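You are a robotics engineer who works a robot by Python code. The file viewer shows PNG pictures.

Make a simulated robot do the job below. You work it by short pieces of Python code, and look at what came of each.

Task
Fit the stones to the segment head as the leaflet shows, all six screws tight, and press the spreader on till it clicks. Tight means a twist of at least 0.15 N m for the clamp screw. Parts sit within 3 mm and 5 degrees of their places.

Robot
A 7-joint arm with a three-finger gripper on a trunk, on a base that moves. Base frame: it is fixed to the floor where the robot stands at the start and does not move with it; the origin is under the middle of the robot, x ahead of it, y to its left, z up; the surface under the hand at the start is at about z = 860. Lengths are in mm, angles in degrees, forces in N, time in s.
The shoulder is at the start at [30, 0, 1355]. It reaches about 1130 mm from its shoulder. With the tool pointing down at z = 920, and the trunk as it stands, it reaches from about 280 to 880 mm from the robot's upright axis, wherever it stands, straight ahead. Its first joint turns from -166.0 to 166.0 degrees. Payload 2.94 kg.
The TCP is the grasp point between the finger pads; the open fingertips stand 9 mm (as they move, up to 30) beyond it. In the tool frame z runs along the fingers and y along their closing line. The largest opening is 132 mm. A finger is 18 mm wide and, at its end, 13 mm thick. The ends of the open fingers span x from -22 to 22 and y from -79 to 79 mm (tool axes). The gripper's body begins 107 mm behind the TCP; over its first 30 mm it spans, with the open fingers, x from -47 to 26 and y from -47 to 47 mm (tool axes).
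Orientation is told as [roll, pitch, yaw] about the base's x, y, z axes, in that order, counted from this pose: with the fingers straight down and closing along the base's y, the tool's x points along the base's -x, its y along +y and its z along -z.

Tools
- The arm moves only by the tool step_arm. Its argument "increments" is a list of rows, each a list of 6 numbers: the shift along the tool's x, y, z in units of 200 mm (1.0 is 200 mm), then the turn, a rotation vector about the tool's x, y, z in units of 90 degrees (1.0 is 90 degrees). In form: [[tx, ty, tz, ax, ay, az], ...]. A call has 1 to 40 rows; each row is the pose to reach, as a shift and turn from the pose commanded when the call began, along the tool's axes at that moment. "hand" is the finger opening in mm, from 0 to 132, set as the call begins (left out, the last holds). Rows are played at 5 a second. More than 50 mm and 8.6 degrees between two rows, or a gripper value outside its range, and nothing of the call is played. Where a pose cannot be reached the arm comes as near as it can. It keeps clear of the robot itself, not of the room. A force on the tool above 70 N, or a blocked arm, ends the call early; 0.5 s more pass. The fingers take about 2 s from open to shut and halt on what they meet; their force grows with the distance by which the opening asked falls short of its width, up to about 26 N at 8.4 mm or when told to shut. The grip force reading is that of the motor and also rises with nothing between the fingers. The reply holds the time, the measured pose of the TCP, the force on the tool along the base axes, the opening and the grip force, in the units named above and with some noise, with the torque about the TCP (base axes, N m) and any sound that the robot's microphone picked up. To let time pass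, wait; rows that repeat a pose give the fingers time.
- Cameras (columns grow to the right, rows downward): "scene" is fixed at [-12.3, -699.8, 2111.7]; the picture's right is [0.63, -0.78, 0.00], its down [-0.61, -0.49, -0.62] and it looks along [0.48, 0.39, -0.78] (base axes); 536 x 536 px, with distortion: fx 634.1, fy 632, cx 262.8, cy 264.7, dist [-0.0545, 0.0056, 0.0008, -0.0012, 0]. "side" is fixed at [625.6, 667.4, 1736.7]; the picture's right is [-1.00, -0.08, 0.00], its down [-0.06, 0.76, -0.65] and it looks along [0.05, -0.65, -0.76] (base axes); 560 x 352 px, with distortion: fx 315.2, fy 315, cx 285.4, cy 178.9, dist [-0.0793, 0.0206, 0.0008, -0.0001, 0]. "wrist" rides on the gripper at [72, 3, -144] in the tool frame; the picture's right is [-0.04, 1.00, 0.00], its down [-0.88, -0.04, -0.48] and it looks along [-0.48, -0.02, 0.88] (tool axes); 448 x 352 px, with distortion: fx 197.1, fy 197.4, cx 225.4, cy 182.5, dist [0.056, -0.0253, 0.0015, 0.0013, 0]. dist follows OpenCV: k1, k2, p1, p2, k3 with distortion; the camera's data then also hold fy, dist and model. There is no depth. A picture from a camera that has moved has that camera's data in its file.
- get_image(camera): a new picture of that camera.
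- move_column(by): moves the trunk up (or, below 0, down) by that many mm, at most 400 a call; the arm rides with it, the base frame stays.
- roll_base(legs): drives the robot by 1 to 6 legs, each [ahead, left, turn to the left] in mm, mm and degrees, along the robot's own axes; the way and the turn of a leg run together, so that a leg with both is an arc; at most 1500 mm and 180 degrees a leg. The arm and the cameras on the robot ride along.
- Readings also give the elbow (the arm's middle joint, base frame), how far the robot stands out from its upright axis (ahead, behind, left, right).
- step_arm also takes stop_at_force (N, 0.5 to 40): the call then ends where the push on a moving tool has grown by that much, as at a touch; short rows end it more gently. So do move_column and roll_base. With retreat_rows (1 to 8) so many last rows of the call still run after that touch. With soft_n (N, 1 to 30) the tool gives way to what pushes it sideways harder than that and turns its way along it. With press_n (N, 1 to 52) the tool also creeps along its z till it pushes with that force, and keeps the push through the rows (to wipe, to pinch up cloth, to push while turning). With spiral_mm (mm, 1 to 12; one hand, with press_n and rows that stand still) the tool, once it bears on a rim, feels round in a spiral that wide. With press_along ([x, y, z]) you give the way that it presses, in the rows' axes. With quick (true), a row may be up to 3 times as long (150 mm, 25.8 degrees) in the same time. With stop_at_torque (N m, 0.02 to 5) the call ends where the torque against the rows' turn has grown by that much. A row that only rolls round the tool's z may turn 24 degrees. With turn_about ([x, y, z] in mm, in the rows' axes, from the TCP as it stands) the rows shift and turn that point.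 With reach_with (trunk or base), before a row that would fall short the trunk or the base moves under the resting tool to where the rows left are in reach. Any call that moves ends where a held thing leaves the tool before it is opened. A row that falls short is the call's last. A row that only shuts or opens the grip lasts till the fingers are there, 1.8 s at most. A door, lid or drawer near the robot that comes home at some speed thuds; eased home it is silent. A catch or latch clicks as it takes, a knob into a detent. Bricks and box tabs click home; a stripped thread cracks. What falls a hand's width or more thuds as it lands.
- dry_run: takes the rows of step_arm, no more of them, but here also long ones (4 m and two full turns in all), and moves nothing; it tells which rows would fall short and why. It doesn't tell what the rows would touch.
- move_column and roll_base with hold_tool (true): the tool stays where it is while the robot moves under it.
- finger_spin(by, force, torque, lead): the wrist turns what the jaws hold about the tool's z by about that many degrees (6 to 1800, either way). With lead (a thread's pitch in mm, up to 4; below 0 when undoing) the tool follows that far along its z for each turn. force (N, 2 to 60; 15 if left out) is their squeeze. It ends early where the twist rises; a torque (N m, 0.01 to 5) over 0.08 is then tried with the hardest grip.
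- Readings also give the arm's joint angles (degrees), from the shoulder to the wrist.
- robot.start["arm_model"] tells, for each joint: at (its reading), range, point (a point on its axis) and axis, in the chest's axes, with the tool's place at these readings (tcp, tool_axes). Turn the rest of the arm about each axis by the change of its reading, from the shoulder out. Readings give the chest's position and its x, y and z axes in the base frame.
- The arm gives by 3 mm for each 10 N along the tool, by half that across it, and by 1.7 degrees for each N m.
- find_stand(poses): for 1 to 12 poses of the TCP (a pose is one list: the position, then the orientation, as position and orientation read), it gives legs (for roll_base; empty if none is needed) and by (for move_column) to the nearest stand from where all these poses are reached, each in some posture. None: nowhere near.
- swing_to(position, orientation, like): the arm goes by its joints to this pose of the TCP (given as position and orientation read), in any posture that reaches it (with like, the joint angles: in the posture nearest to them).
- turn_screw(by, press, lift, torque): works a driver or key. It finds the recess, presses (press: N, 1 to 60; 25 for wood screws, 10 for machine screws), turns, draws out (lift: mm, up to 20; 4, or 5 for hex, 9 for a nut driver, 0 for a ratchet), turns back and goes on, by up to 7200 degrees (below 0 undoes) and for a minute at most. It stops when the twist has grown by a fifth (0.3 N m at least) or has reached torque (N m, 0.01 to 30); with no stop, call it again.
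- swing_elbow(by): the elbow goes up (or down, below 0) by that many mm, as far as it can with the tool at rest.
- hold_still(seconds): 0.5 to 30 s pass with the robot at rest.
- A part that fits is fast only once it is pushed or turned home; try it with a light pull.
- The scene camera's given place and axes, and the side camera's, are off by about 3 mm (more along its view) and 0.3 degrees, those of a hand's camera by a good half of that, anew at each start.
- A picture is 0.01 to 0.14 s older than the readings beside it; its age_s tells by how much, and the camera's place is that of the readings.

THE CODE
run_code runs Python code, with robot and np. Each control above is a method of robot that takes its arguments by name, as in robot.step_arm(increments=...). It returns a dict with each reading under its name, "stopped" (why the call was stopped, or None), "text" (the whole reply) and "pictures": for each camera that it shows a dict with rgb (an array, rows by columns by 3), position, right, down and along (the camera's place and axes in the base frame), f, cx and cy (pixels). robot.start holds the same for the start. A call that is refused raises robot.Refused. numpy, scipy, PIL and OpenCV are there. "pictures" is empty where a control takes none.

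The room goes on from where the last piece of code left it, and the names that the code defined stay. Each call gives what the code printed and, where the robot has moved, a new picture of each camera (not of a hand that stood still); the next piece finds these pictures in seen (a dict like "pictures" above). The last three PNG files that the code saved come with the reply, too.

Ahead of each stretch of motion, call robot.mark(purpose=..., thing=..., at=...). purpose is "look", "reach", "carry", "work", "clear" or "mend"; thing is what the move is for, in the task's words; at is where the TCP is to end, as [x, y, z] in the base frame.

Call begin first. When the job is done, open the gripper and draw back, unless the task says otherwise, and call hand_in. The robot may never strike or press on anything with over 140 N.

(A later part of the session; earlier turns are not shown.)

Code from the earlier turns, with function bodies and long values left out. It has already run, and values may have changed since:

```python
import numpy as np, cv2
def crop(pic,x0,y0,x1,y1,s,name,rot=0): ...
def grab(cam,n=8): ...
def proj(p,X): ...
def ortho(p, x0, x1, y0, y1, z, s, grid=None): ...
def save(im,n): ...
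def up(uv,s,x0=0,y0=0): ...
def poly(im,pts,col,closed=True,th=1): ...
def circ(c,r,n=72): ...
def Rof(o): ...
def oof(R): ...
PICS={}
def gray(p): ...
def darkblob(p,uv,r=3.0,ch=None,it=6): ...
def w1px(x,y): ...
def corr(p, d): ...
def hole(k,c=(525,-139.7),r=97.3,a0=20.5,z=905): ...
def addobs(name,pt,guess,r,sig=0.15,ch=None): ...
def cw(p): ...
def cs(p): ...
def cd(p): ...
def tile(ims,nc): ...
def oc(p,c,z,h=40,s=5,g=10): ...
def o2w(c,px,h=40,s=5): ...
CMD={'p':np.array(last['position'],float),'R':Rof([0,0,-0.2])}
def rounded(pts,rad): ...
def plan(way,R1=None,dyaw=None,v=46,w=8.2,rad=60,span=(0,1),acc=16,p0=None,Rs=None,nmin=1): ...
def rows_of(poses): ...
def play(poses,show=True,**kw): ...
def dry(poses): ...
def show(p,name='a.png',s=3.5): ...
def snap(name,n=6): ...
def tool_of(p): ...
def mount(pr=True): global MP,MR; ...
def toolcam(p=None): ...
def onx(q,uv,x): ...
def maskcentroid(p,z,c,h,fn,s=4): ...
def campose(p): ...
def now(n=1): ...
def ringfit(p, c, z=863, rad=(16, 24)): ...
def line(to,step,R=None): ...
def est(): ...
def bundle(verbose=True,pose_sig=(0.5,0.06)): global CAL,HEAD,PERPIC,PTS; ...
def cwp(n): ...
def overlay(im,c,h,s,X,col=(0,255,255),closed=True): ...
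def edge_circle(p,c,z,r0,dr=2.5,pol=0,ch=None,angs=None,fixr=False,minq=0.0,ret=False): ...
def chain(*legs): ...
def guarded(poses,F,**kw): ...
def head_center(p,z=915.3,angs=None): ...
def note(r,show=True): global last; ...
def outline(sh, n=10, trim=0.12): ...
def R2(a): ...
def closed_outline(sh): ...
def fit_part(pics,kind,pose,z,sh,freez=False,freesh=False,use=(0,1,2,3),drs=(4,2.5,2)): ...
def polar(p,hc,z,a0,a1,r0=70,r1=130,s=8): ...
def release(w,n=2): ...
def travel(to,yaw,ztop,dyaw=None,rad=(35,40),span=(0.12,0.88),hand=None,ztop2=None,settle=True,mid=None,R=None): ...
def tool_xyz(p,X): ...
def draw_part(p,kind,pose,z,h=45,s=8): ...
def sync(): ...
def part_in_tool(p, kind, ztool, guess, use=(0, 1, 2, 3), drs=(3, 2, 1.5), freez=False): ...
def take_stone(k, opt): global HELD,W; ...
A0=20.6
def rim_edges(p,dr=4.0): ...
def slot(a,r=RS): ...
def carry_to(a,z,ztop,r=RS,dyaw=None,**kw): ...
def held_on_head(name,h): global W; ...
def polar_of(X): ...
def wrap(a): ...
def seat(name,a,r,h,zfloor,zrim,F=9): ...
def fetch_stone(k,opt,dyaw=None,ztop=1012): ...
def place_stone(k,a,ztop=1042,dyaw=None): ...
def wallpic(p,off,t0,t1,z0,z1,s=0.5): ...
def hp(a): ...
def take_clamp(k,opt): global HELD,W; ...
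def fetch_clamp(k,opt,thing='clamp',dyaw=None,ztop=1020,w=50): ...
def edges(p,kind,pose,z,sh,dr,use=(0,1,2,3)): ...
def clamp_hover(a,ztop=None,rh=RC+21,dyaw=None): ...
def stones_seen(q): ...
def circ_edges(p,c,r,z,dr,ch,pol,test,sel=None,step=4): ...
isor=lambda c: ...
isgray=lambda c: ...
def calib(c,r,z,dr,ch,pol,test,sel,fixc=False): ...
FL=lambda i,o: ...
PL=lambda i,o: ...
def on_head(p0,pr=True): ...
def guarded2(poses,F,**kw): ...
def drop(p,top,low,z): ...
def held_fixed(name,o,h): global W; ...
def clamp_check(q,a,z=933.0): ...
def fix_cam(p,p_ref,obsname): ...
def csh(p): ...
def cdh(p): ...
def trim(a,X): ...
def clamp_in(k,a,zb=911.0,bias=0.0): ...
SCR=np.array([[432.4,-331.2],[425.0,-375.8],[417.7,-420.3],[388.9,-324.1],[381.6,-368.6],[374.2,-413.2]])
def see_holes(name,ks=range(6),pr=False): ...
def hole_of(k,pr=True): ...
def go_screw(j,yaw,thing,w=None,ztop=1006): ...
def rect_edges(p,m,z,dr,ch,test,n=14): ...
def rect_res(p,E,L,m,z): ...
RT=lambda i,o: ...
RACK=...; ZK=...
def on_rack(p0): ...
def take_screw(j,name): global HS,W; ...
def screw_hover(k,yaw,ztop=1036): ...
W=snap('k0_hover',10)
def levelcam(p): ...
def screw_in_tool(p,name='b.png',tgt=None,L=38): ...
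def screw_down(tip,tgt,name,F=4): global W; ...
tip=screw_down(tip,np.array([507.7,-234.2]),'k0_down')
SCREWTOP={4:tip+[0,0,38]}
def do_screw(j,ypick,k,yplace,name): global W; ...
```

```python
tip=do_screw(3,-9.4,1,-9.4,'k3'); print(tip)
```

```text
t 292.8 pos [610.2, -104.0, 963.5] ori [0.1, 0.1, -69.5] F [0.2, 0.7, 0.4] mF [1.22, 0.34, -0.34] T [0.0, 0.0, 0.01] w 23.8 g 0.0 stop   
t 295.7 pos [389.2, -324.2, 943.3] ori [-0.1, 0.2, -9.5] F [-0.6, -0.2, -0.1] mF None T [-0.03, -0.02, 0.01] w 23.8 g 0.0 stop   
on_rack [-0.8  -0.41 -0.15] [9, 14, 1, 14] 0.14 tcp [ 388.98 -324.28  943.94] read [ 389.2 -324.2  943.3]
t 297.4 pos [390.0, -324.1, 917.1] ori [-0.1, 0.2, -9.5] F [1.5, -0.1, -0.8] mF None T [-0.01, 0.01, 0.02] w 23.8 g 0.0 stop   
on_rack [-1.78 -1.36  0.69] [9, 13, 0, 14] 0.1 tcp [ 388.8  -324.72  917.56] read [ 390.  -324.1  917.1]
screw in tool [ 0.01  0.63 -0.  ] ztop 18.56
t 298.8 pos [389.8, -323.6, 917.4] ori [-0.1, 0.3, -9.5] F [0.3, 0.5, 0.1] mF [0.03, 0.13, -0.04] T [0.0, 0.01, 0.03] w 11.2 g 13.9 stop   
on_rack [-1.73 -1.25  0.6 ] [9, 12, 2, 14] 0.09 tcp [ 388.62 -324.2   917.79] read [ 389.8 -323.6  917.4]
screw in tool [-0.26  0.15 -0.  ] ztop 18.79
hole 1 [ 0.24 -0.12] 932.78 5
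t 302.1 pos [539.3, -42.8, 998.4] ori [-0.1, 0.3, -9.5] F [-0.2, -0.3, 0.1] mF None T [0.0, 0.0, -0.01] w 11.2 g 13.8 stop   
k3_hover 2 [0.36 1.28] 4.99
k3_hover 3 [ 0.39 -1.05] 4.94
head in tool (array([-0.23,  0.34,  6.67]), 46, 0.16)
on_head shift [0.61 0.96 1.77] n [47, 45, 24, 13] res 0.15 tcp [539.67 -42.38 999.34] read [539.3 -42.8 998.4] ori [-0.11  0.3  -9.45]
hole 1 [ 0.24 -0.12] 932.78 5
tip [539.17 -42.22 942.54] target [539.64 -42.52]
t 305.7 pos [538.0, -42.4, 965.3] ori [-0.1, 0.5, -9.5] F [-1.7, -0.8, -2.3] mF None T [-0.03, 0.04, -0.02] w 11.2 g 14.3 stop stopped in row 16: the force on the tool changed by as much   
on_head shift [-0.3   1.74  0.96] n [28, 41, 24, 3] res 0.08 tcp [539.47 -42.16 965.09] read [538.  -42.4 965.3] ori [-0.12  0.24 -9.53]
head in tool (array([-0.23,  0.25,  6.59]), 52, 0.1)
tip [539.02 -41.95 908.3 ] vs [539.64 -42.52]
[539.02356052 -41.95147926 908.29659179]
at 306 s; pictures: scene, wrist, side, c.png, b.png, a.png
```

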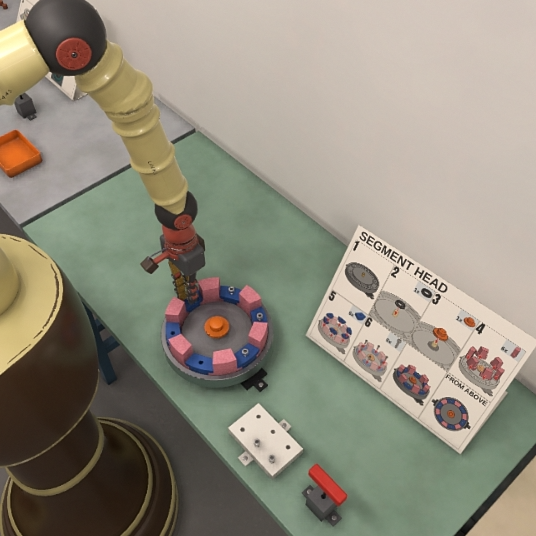

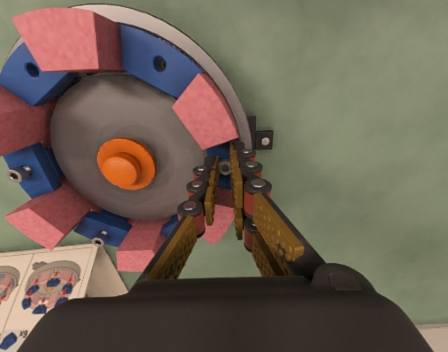

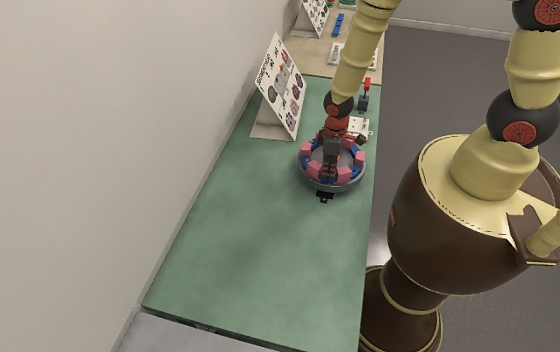

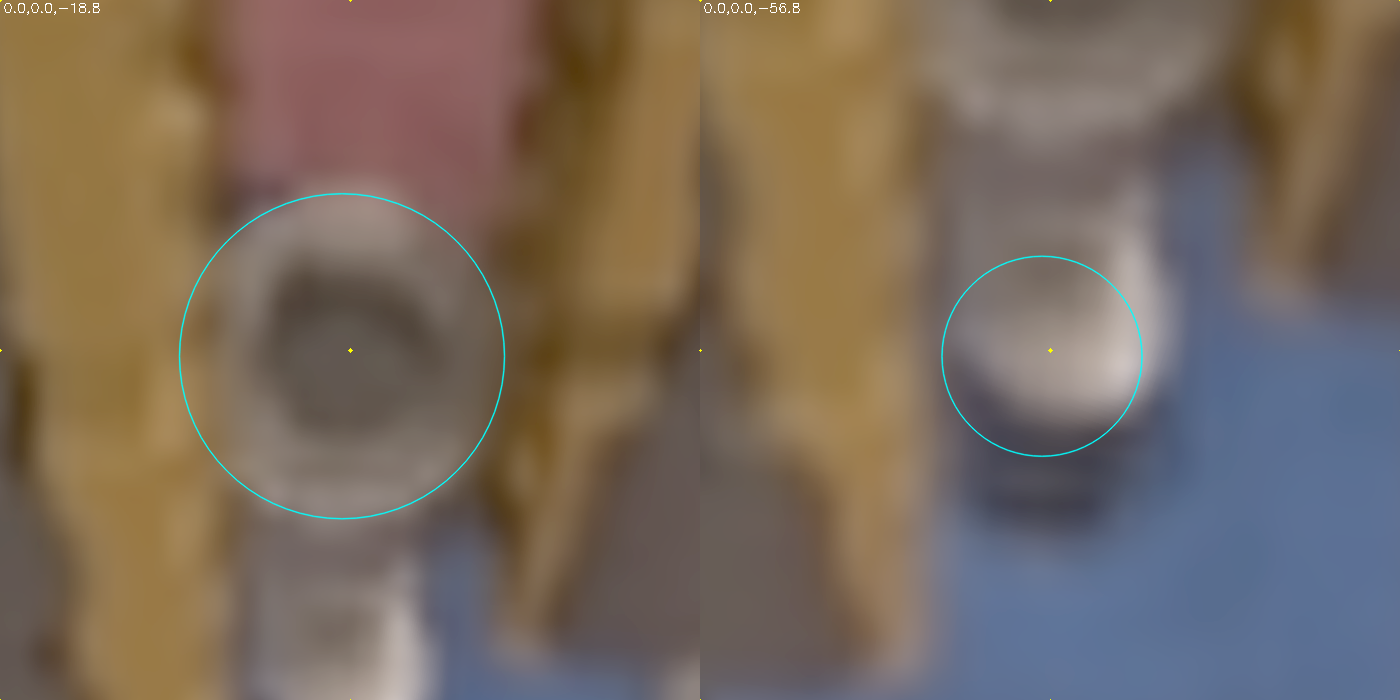

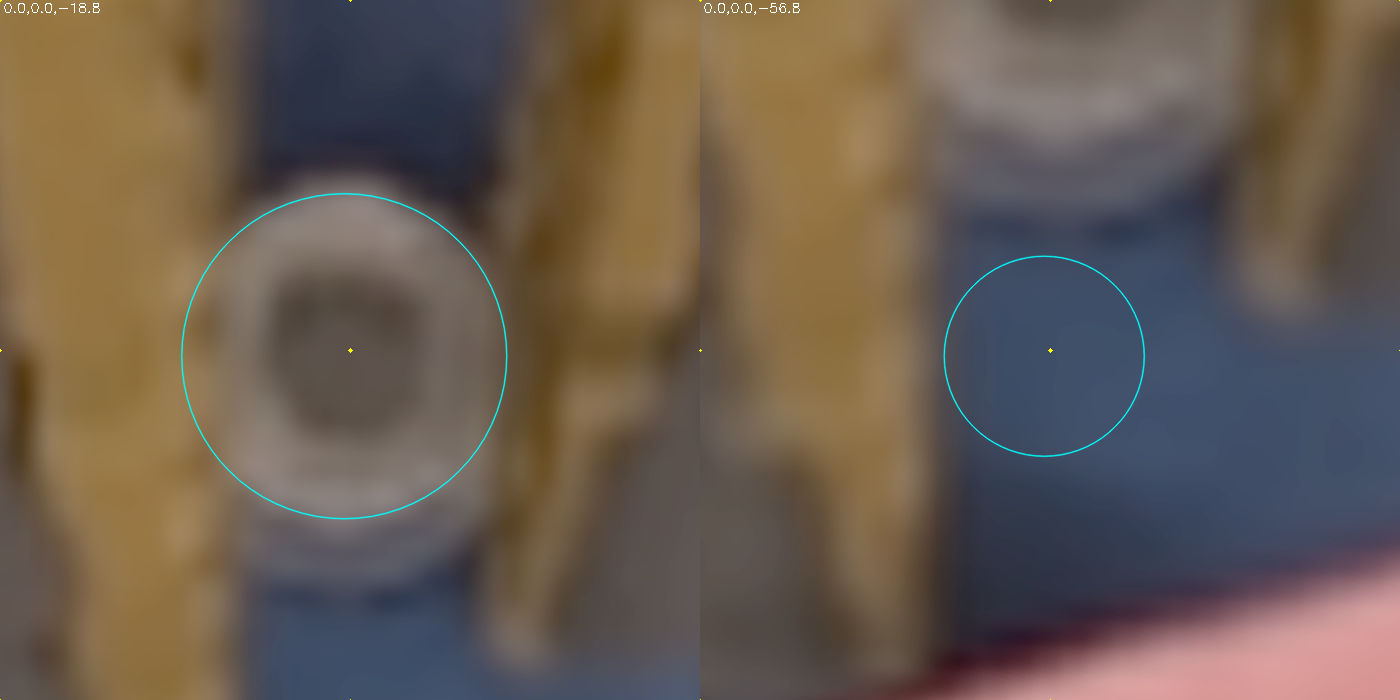

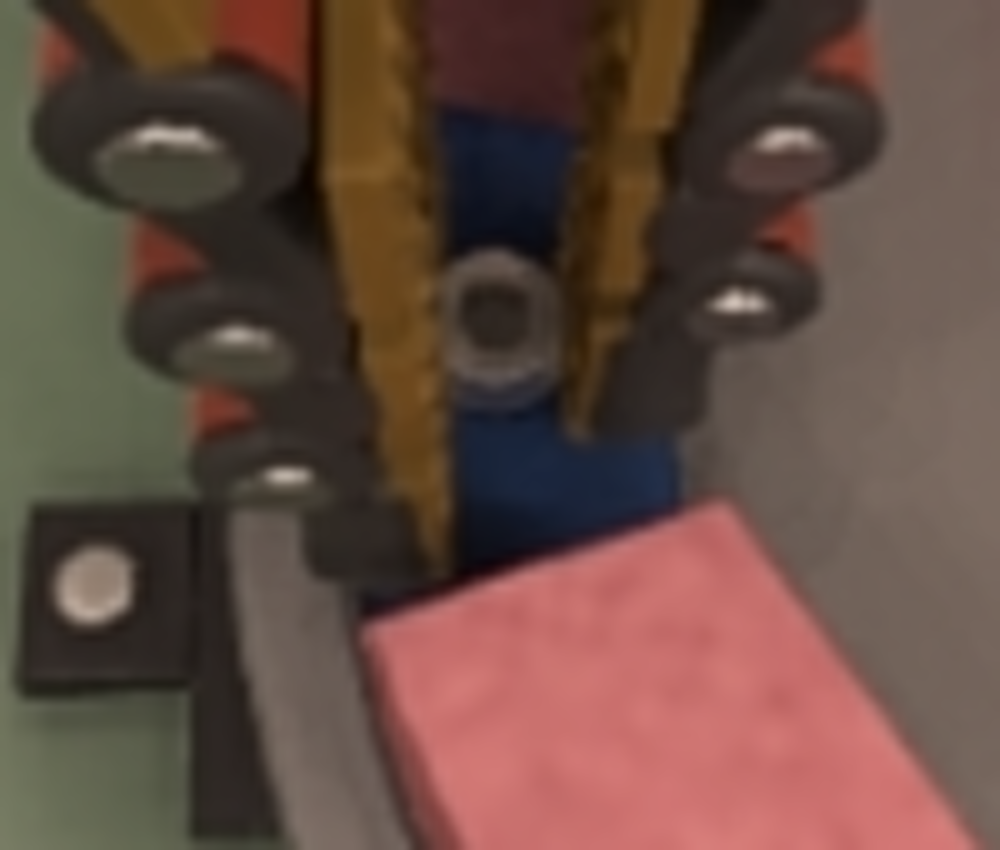

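```python
tip=do_screw(5,-9.4,2,50.6,'k4'); print(tip)
```

```text
t 306.9 pos [538.1, -42.3, 965.4] ori [0.2, 0.1, -9.6] F [0.0, 0.1, -0.3] mF [-0.75, 0.01, -0.66] T [0.02, 0.0, -0.02] w 24.4 g 0.0 stop   
t 310.1 pos [372.9, -415.5, 940.6] ori [0.2, 0.2, -9.5] F [0.0, 0.1, -0.5] mF None T [0.0, 0.0, 0.02] w 24.8 g 0.1 stop   
on_rack [-1.66 -0.76  0.38] [8, 14, 14, 4] 0.1 tcp [ 372.44 -414.57  941.1 ] read [ 372.9 -415.5  940.6]
t 311.9 pos [375.0, -412.6, 917.0] ori [0.0, 0.0, -9.4] F [0.6, -0.3, -0.1] mF None T [0.04, -0.01, -0.03] w 23.0 g 0.1 stop   
on_rack [-0.84 -1.08 -0.19] [8, 12, 14, 2] 0.12 tcp [ 375.03 -413.13  918.97] read [ 375.  -412.6  917. ]
screw in tool [ 0.8  -0.21 -0.  ] ztop 19.97
t 313.5 pos [375.4, -412.8, 917.5] ori [0.1, 0.3, -9.6] F [0.4, 0.3, 1.1] mF [-0.05, 0.03, -0.08] T [0.04, 0.02, -0.01] w 12.4 g 15.4 stop   
on_rack [-2.2  -0.2   0.16] [8, 13, 14, 3] 0.09 tcp [ 375.55 -413.27  919.42] read [ 375.4 -412.8  917.5]
screw in tool [ 1.34 -0.15  0.01] ztop 20.42
hole 2 [0.55 1.28] 932.55 11
t 317.2 pos [449.2, -74.4, 1000.4] ori [0.0, 0.2, 50.6] F [0.2, 0.5, 0.1] mF None T [0.03, -0.01, 0.01] w 12.4 g 15.9 stop   
k4_hover 3 [ 0.39 -0.94] 5.01
head in tool (array([-0.94, -0.1 ,  6.34]), 66, 0.27)
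on_head shift [ 0.19  0.26 -0.64] n [60, 28, 30, 16] res 0.13 tcp [ 449.49  -74.6  1000.56] read [ 449.2  -74.4 1000.4] ori [ 0.17  0.18 50.64]
hole 2 [0.55 1.28] 932.55 11
tip [448.83 -75.51 942.15] target [449.02 -75.81]
t 321.0 pos [448.1, -76.4, 965.2] ori [0.1, 0.3, 50.6] F [-1.0, 0.9, -1.3] mF None T [-0.03, 0.01, 0.01] w 12.4 g 15.6 stop stopped in row 17: the force on the tool changed by as much   
on_head shift [ 0.05  0.39 -0.41] n [38, 31, 23, 12] res 0.11 tcp [448.93 -75.45 966.37] read [448.1 -76.4 965.2] ori [ 0.17  0.12 50.66]
head in tool (array([-1.17, -0.13,  6.4 ]), 58, 0.21)
tip [448.08 -76.43 907.95] vs [449.02 -75.81]
[448.08449927 -76.42616192 907.95261786]
at 321 s; pictures: scene, wrist, side, c.png, b.png, a.png
```

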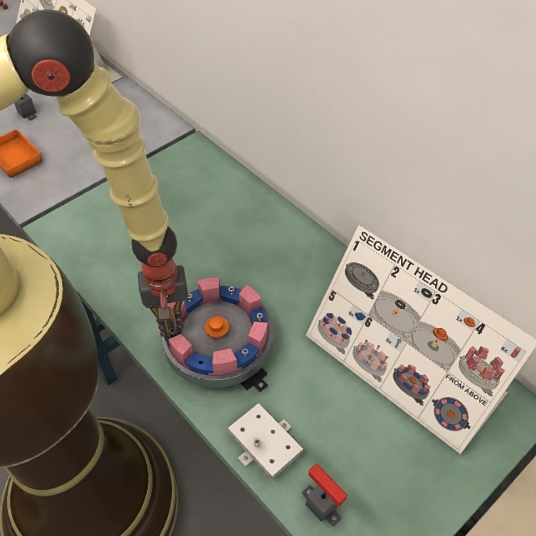

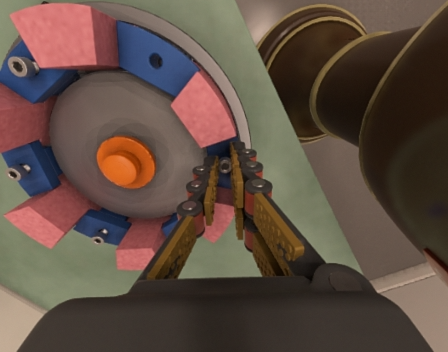

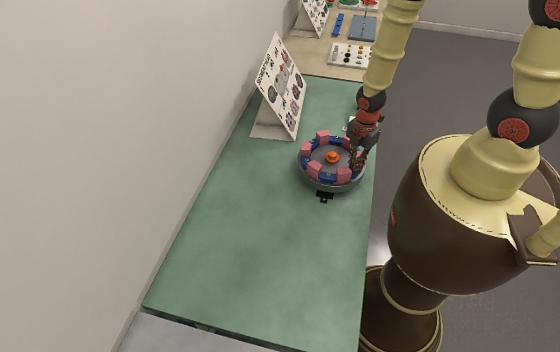

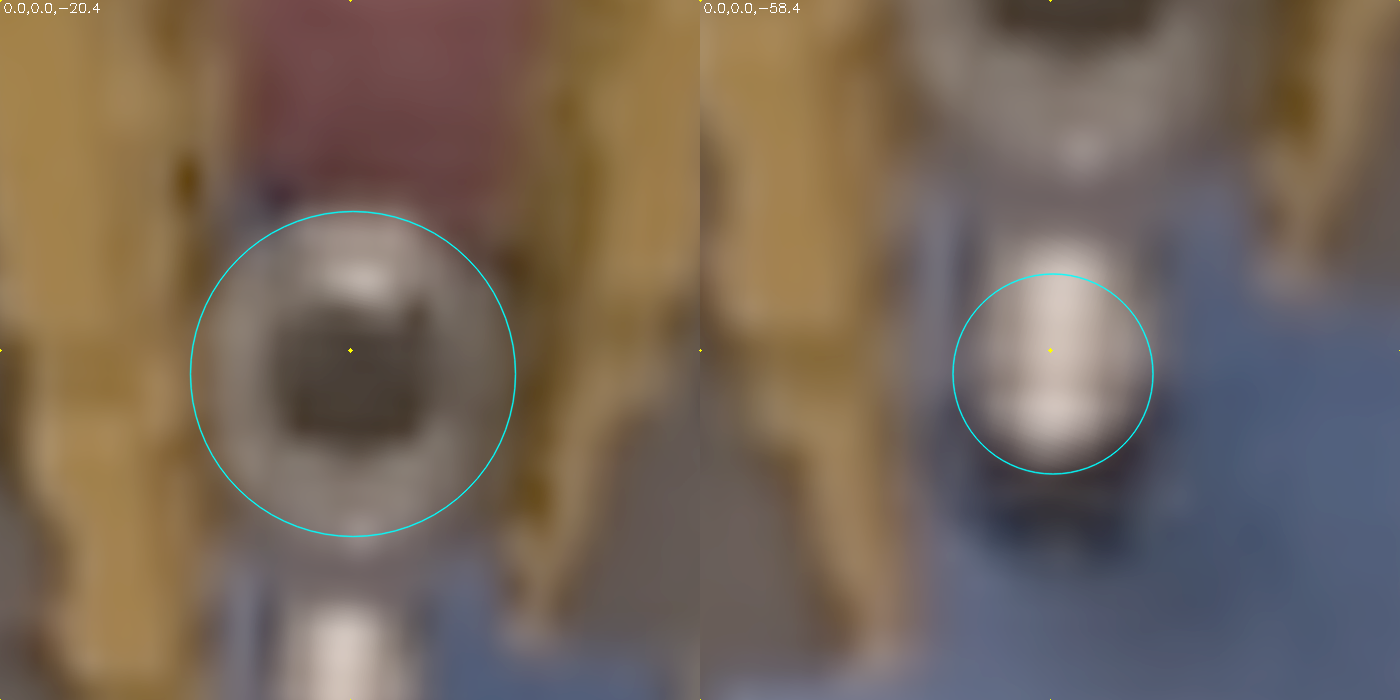

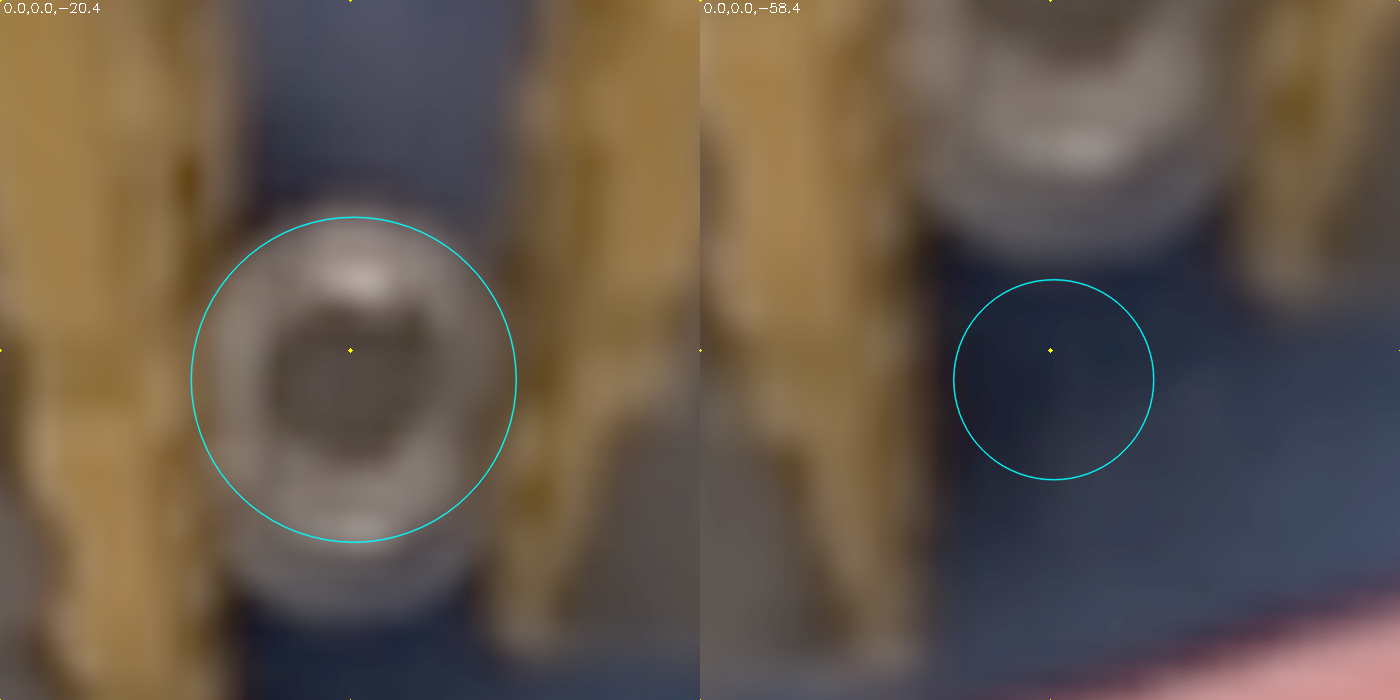

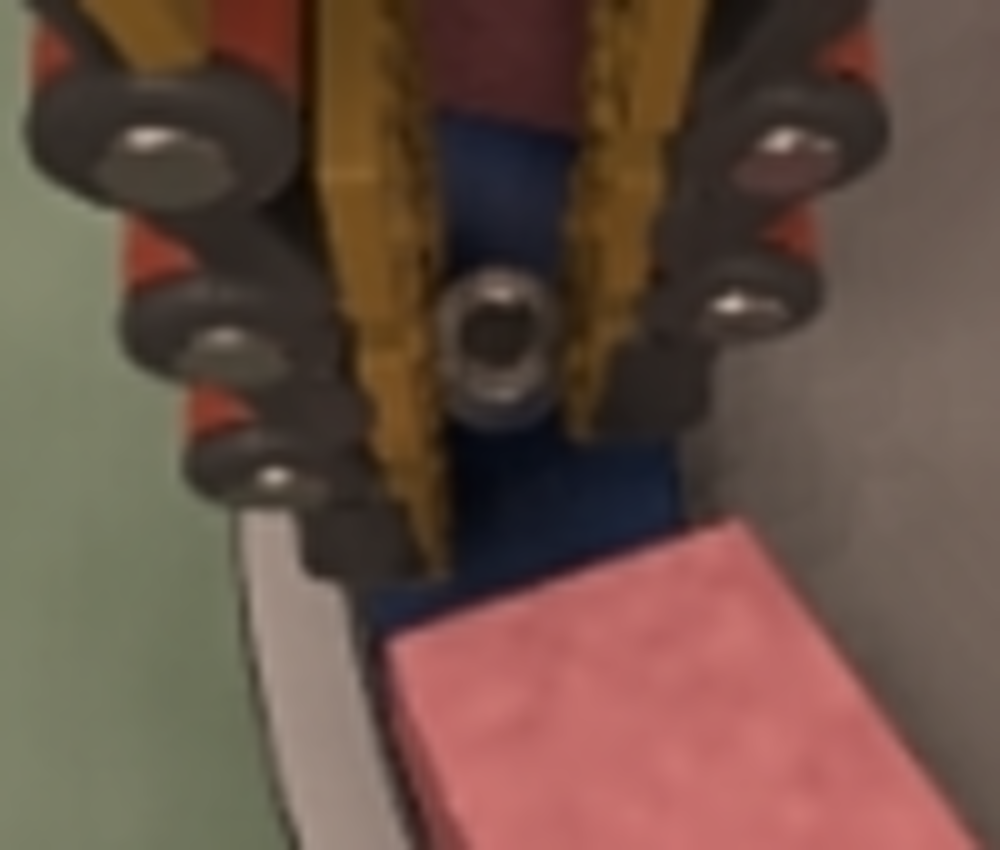

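```python
tip=do_screw(4,80.6,3,110.6,'k5'); print(tip)
```

```text
t 321.9 pos [447.8, -76.9, 965.2] ori [0.3, 0.3, 50.6] F [0.0, 0.1, 0.0] mF [-0.46, 0.0, -0.57] T [0.0, -0.04, -0.01] w 24.3 g 0.0 stop   
t 324.7 pos [383.3, -368.5, 942.9] ori [0.1, 0.0, 80.5] F [0.0, 0.4, 0.0] mF None T [0.01, -0.03, -0.02] w 24.3 g 0.1 stop   
on_rack [-0.2  -1.    0.41] [13, 5, 8, 14] 0.1 tcp [ 381.87 -368.26  943.52] read [ 383.3 -368.5  942.9]
t 326.4 pos [382.4, -367.2, 918.7] ori [0.0, 0.0, 80.5] F [0.0, 0.4, 0.2] mF None T [-0.01, 0.03, -0.01] w 22.8 g 0.1 stop   
on_rack [-0.31 -0.19  0.59] [12, 5, 8, 14] 0.12 tcp [ 381.41 -369.06  919.  ] read [ 382.4 -367.2  918.7]
screw in tool [-0.49 -0.11 -0.  ] ztop 20.0
t 328.6 pos [382.7, -368.0, 919.4] ori [0.1, 0.0, 80.5] F [0.4, -0.4, 0.1] mF [0.06, 0.22, 0.05] T [0.02, 0.02, 0.01] w 11.0 g 13.2 stop   
on_rack [ 0.86 -1.2   0.3 ] [14, 5, 4, 14] 0.17 tcp [ 381.33 -369.62  918.83] read [ 382.7 -368.   919.4]
screw in tool [-1.05 -0.09  0.  ] ztop 19.83
hole 3 [ 0.38 -0.96] 932.67 6
t 331.6 pos [436.1, -171.2, 998.0] ori [0.0, 0.1, 110.4] F [0.9, -0.2, -0.4] mF None T [-0.04, 0.01, 0.0] w 11.0 g 15.8 stop   
head in tool (array([0.27, 0.24, 6.06]), 72, 0.1)
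on_head shift [0.84 0.15 0.84] n [41, 48, 17, 41] res 0.19 tcp [ 435.43 -172.39  997.99] read [ 436.1 -171.2  998. ] ori [ 2.1000e-01 -3.0000e-02  1.1042e+02]
hole 3 [ 0.38 -0.96] 932.67 6
tip [ 435.04 -172.22  940.16] target [ 433.08 -172.86]
t 335.0 pos [431.9, -173.5, 965.6] ori [0.0, 0.1, 110.4] F [2.3, 0.6, 0.7] mF None T [0.01, -0.01, -0.01] w 11.0 g 15.2 stop stopped in row 14: the force on the tool changed by as much   
on_head shift [0.47 1.66 0.54] n [26, 48, 18, 32] res 0.16 tcp [ 432.68 -172.74  966.89] read [ 431.9 -173.5  965.6] ori [ 2.3000e-01 -1.0000e-01  1.1049e+02]
head in tool (array([0.51, 0.25, 6.09]), 72, 0.06)
tip [ 432.02 -172.33  909.06] vs [ 433.08 -172.86]
[ 432.01844763 -172.33460884  909.06345726]
at 335 s; pictures: scene, wrist, side, c.png, b.png, a.png
```

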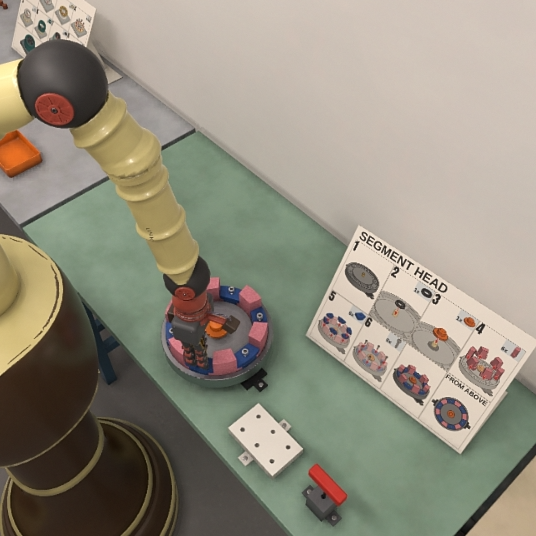

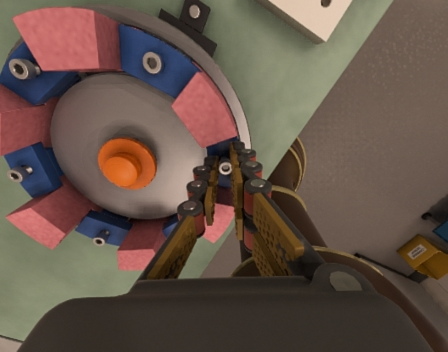

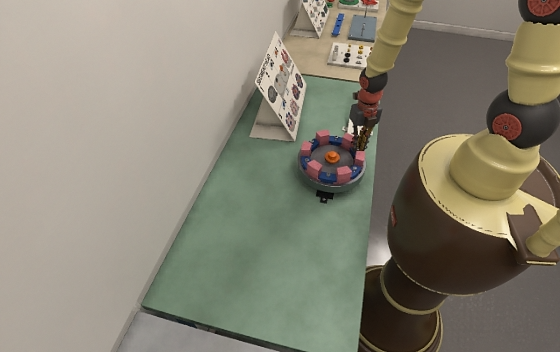

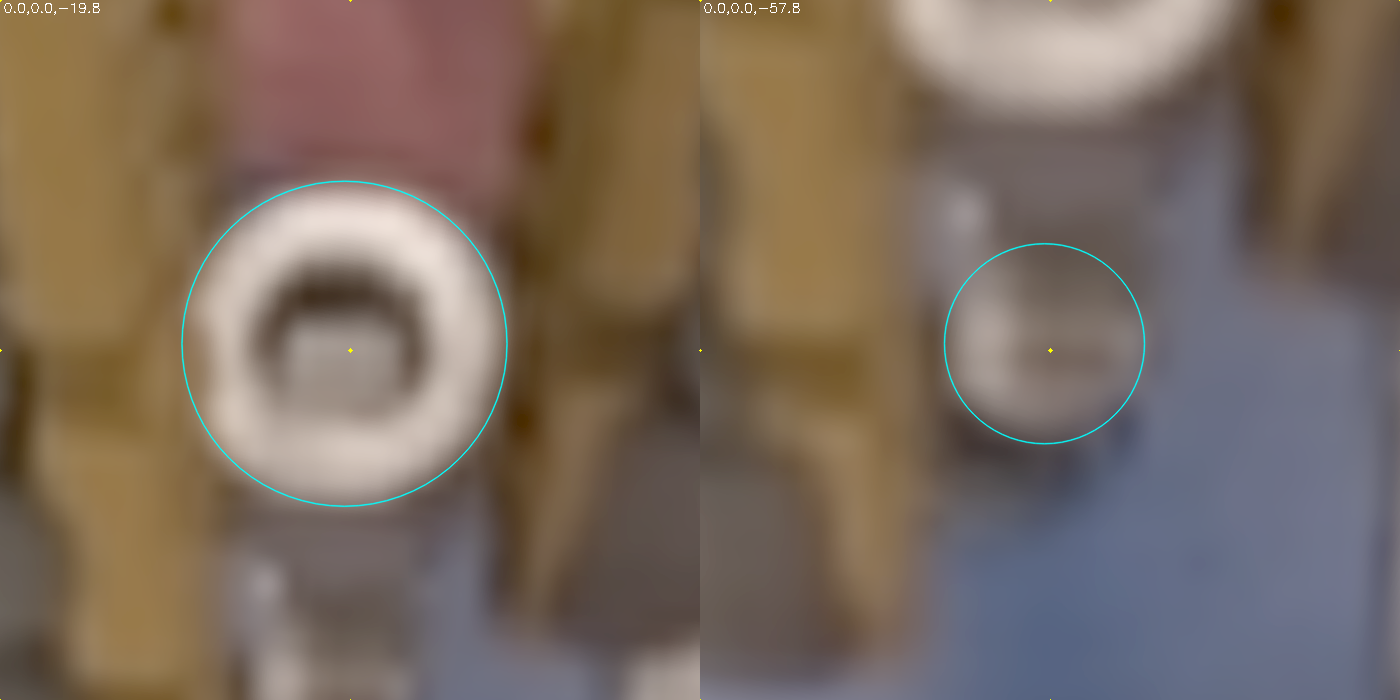

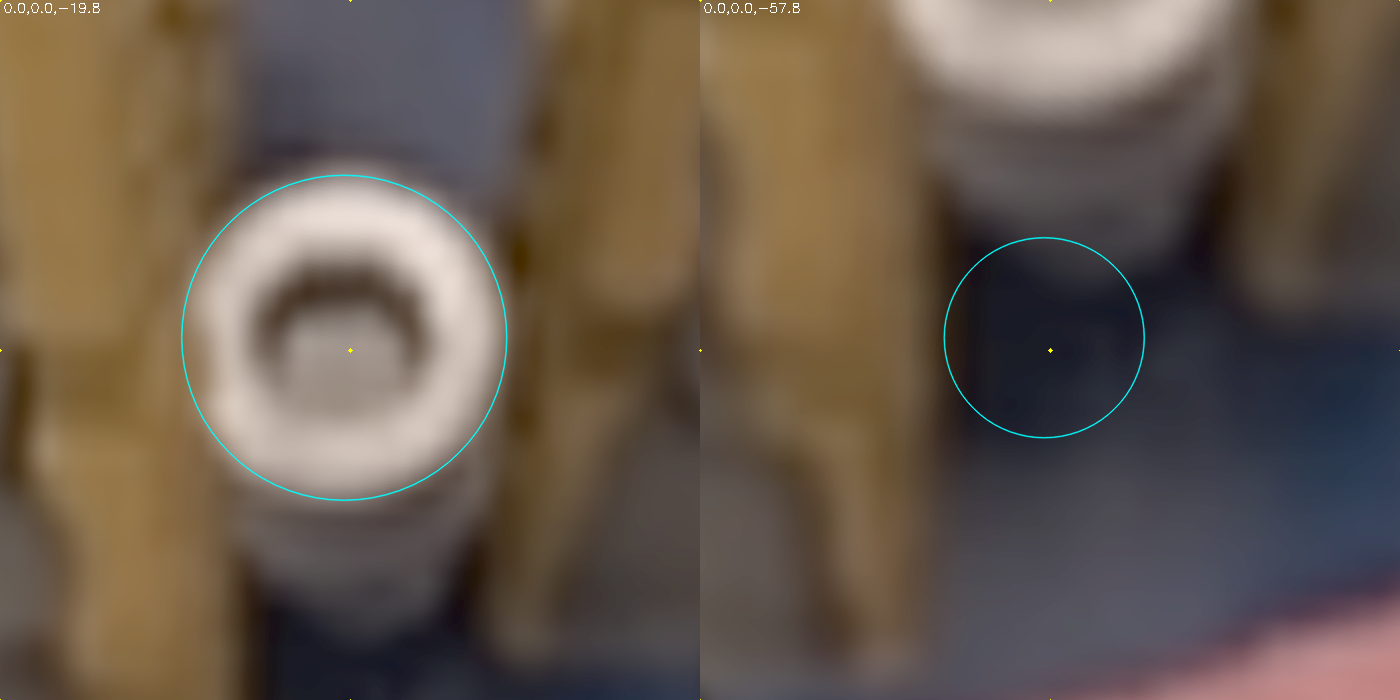

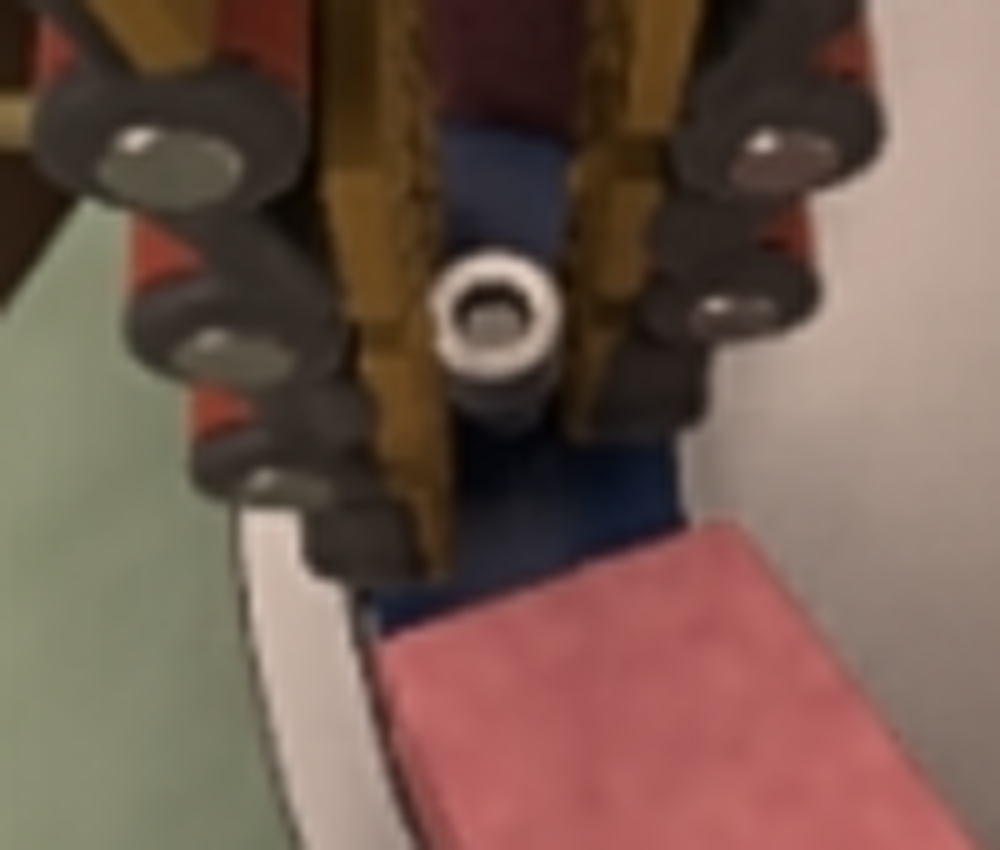

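```python
KC=np.array([369,-542.5])
for n,p in PICS.items():
    if p['rgb'].shape[1]!=448: continue
    q=cw(p); 
    out=[]
    for z in (996,925):
        X=np.array([*KC,z]); d=(X-q['position'])@q['along']; uv=proj(q,X)
        out.append((d>0 and 5<uv[0]<443 and 5<uv[1]<300, uv.round(0)))
    if out[0][0] or out[1][0]: print(n,q['position'].round(0),out)
S=grab('scene',16); crop(S,290,450,365,535,12,'a.png',0)
D=grab('side',16); crop(D,345,65,390,125,16,'b.png',0)
```

```text
start [ 302. -373. 1319.] [(np.True_, array([120., 127.])), (np.True_, array([138., 119.]))]
rolled [ 456. -232. 1320.] [(np.False_, array([-19.,  14.])), (np.True_, array([23., 21.]))]
s0_above [ 501. -425. 1109.] [(np.False_, array([25576., 40278.])), (np.True_, array([142.,  25.]))]
s0_hover [ 409. -161. 1137.] [(np.False_, array([-36., 296.])), (np.True_, array([ 14., 251.]))]
s5_seat [ 533.  -14. 1113.] [(np.True_, array([ 35., 241.])), (np.False_, array([-91., 255.]))]
c5_above [ 453.  371. 1074.] [(np.False_, array([1833., -386.])), (np.True_, array([312., 158.]))]
c4_above [ 543.  296. 1074.] [(np.True_, array([153., 227.])), (np.False_, array([-43., 326.]))]
c4_low [ 544.  297. 1042.] [(np.True_, array([366., 101.])), (np.False_, array([ -3., 312.]))]
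c4_grip [ 545.  297. 1043.] [(np.True_, array([322., 126.])), (np.False_, array([-10., 318.]))]
k1_above [ 499. -392. 1088.] [(np.False_, array([499., 248.])), (np.True_, array([411., 190.]))]
k1_low [ 498. -391. 1064.] [(np.False_, array([534., 274.])), (np.True_, array([436., 204.]))]
k1_grip [ 499. -391. 1064.] [(np.False_, array([534., 274.])), (np.True_, array([436., 204.]))]
k2_above [ 435. -349. 1091.] [(np.False_, array([198., 334.])), (np.True_, array([205., 265.]))]
k2_low [ 436. -349. 1064.] [(np.False_, array([192., 375.])), (np.True_, array([202., 287.]))]
k2_grip [ 434. -349. 1063.] [(np.False_, array([194., 375.])), (np.True_, array([204., 286.]))]
k3_hover [ 467.  -28. 1145.] [(np.False_, array([3182.,  539.])), (np.True_, array([181., 176.]))]
k4_above [ 302. -399. 1088.] [(np.True_, array([ 20., 249.])), (np.True_, array([ 89., 190.]))]
k4_low [ 303. -397. 1066.] [(np.False_, array([-20., 278.])), (np.True_, array([ 70., 202.]))]
k4_grip [ 306. -398. 1066.] [(np.False_, array([-21., 274.])), (np.True_, array([ 70., 200.]))]
at 335 s; pictures: a.png, b.png
```

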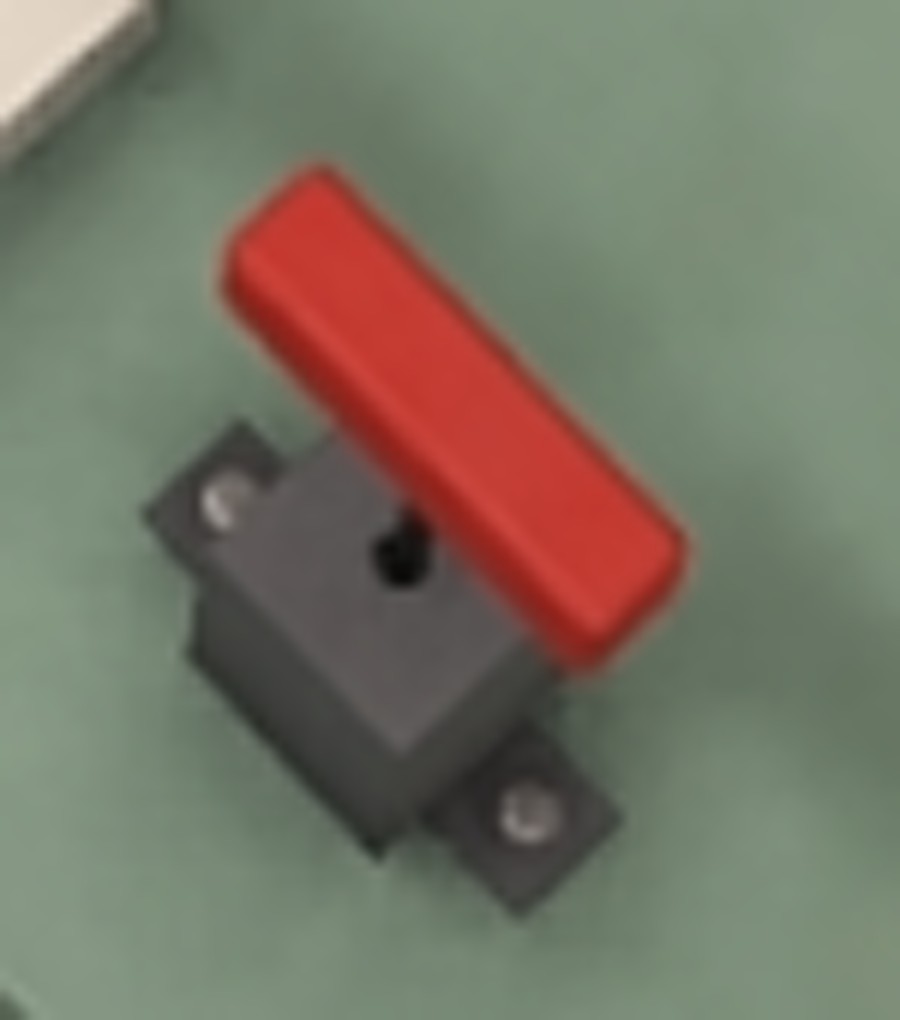

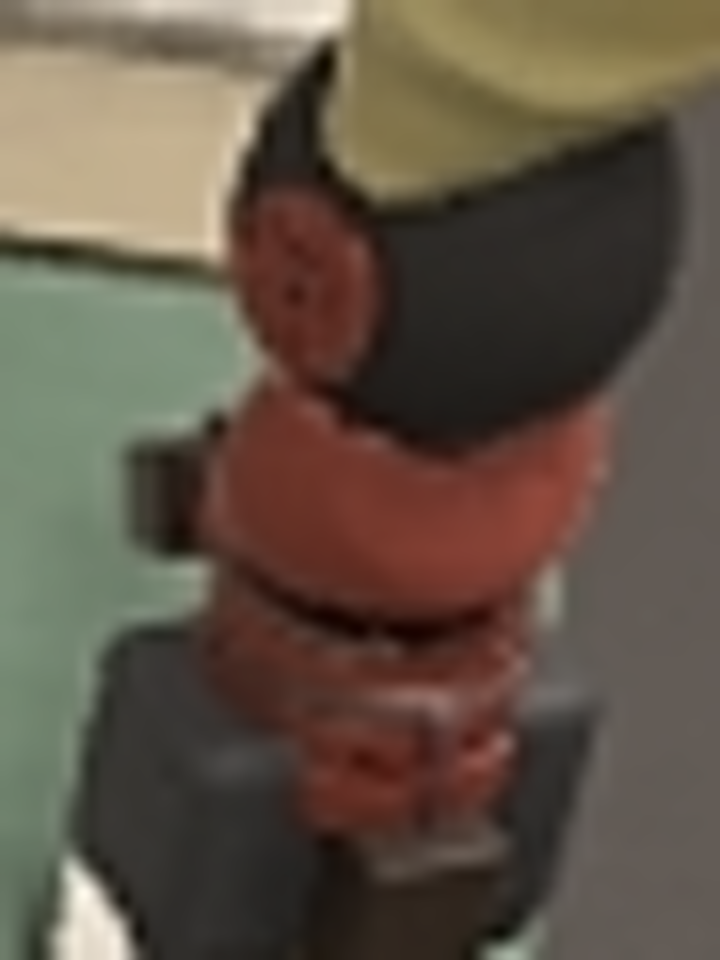

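```python
crop(PICS['k4_above'],0,140,140,310,7,'a.png',0)
crop(PICS['k1_above'],350,130,448,280,8,'b.png',0)
crop(PICS['start'],85,85,175,165,10,'c.png',0)
print(RACK,ZK,RT)
```

```text
[ 403.19277337 -372.57604418   -9.48821855   42.28180252   68.70960898] 880.6299660131003 <function <lambda> at 0x7fd950314a40>
at 335 s; pictures: a.png, b.png, c.png
```

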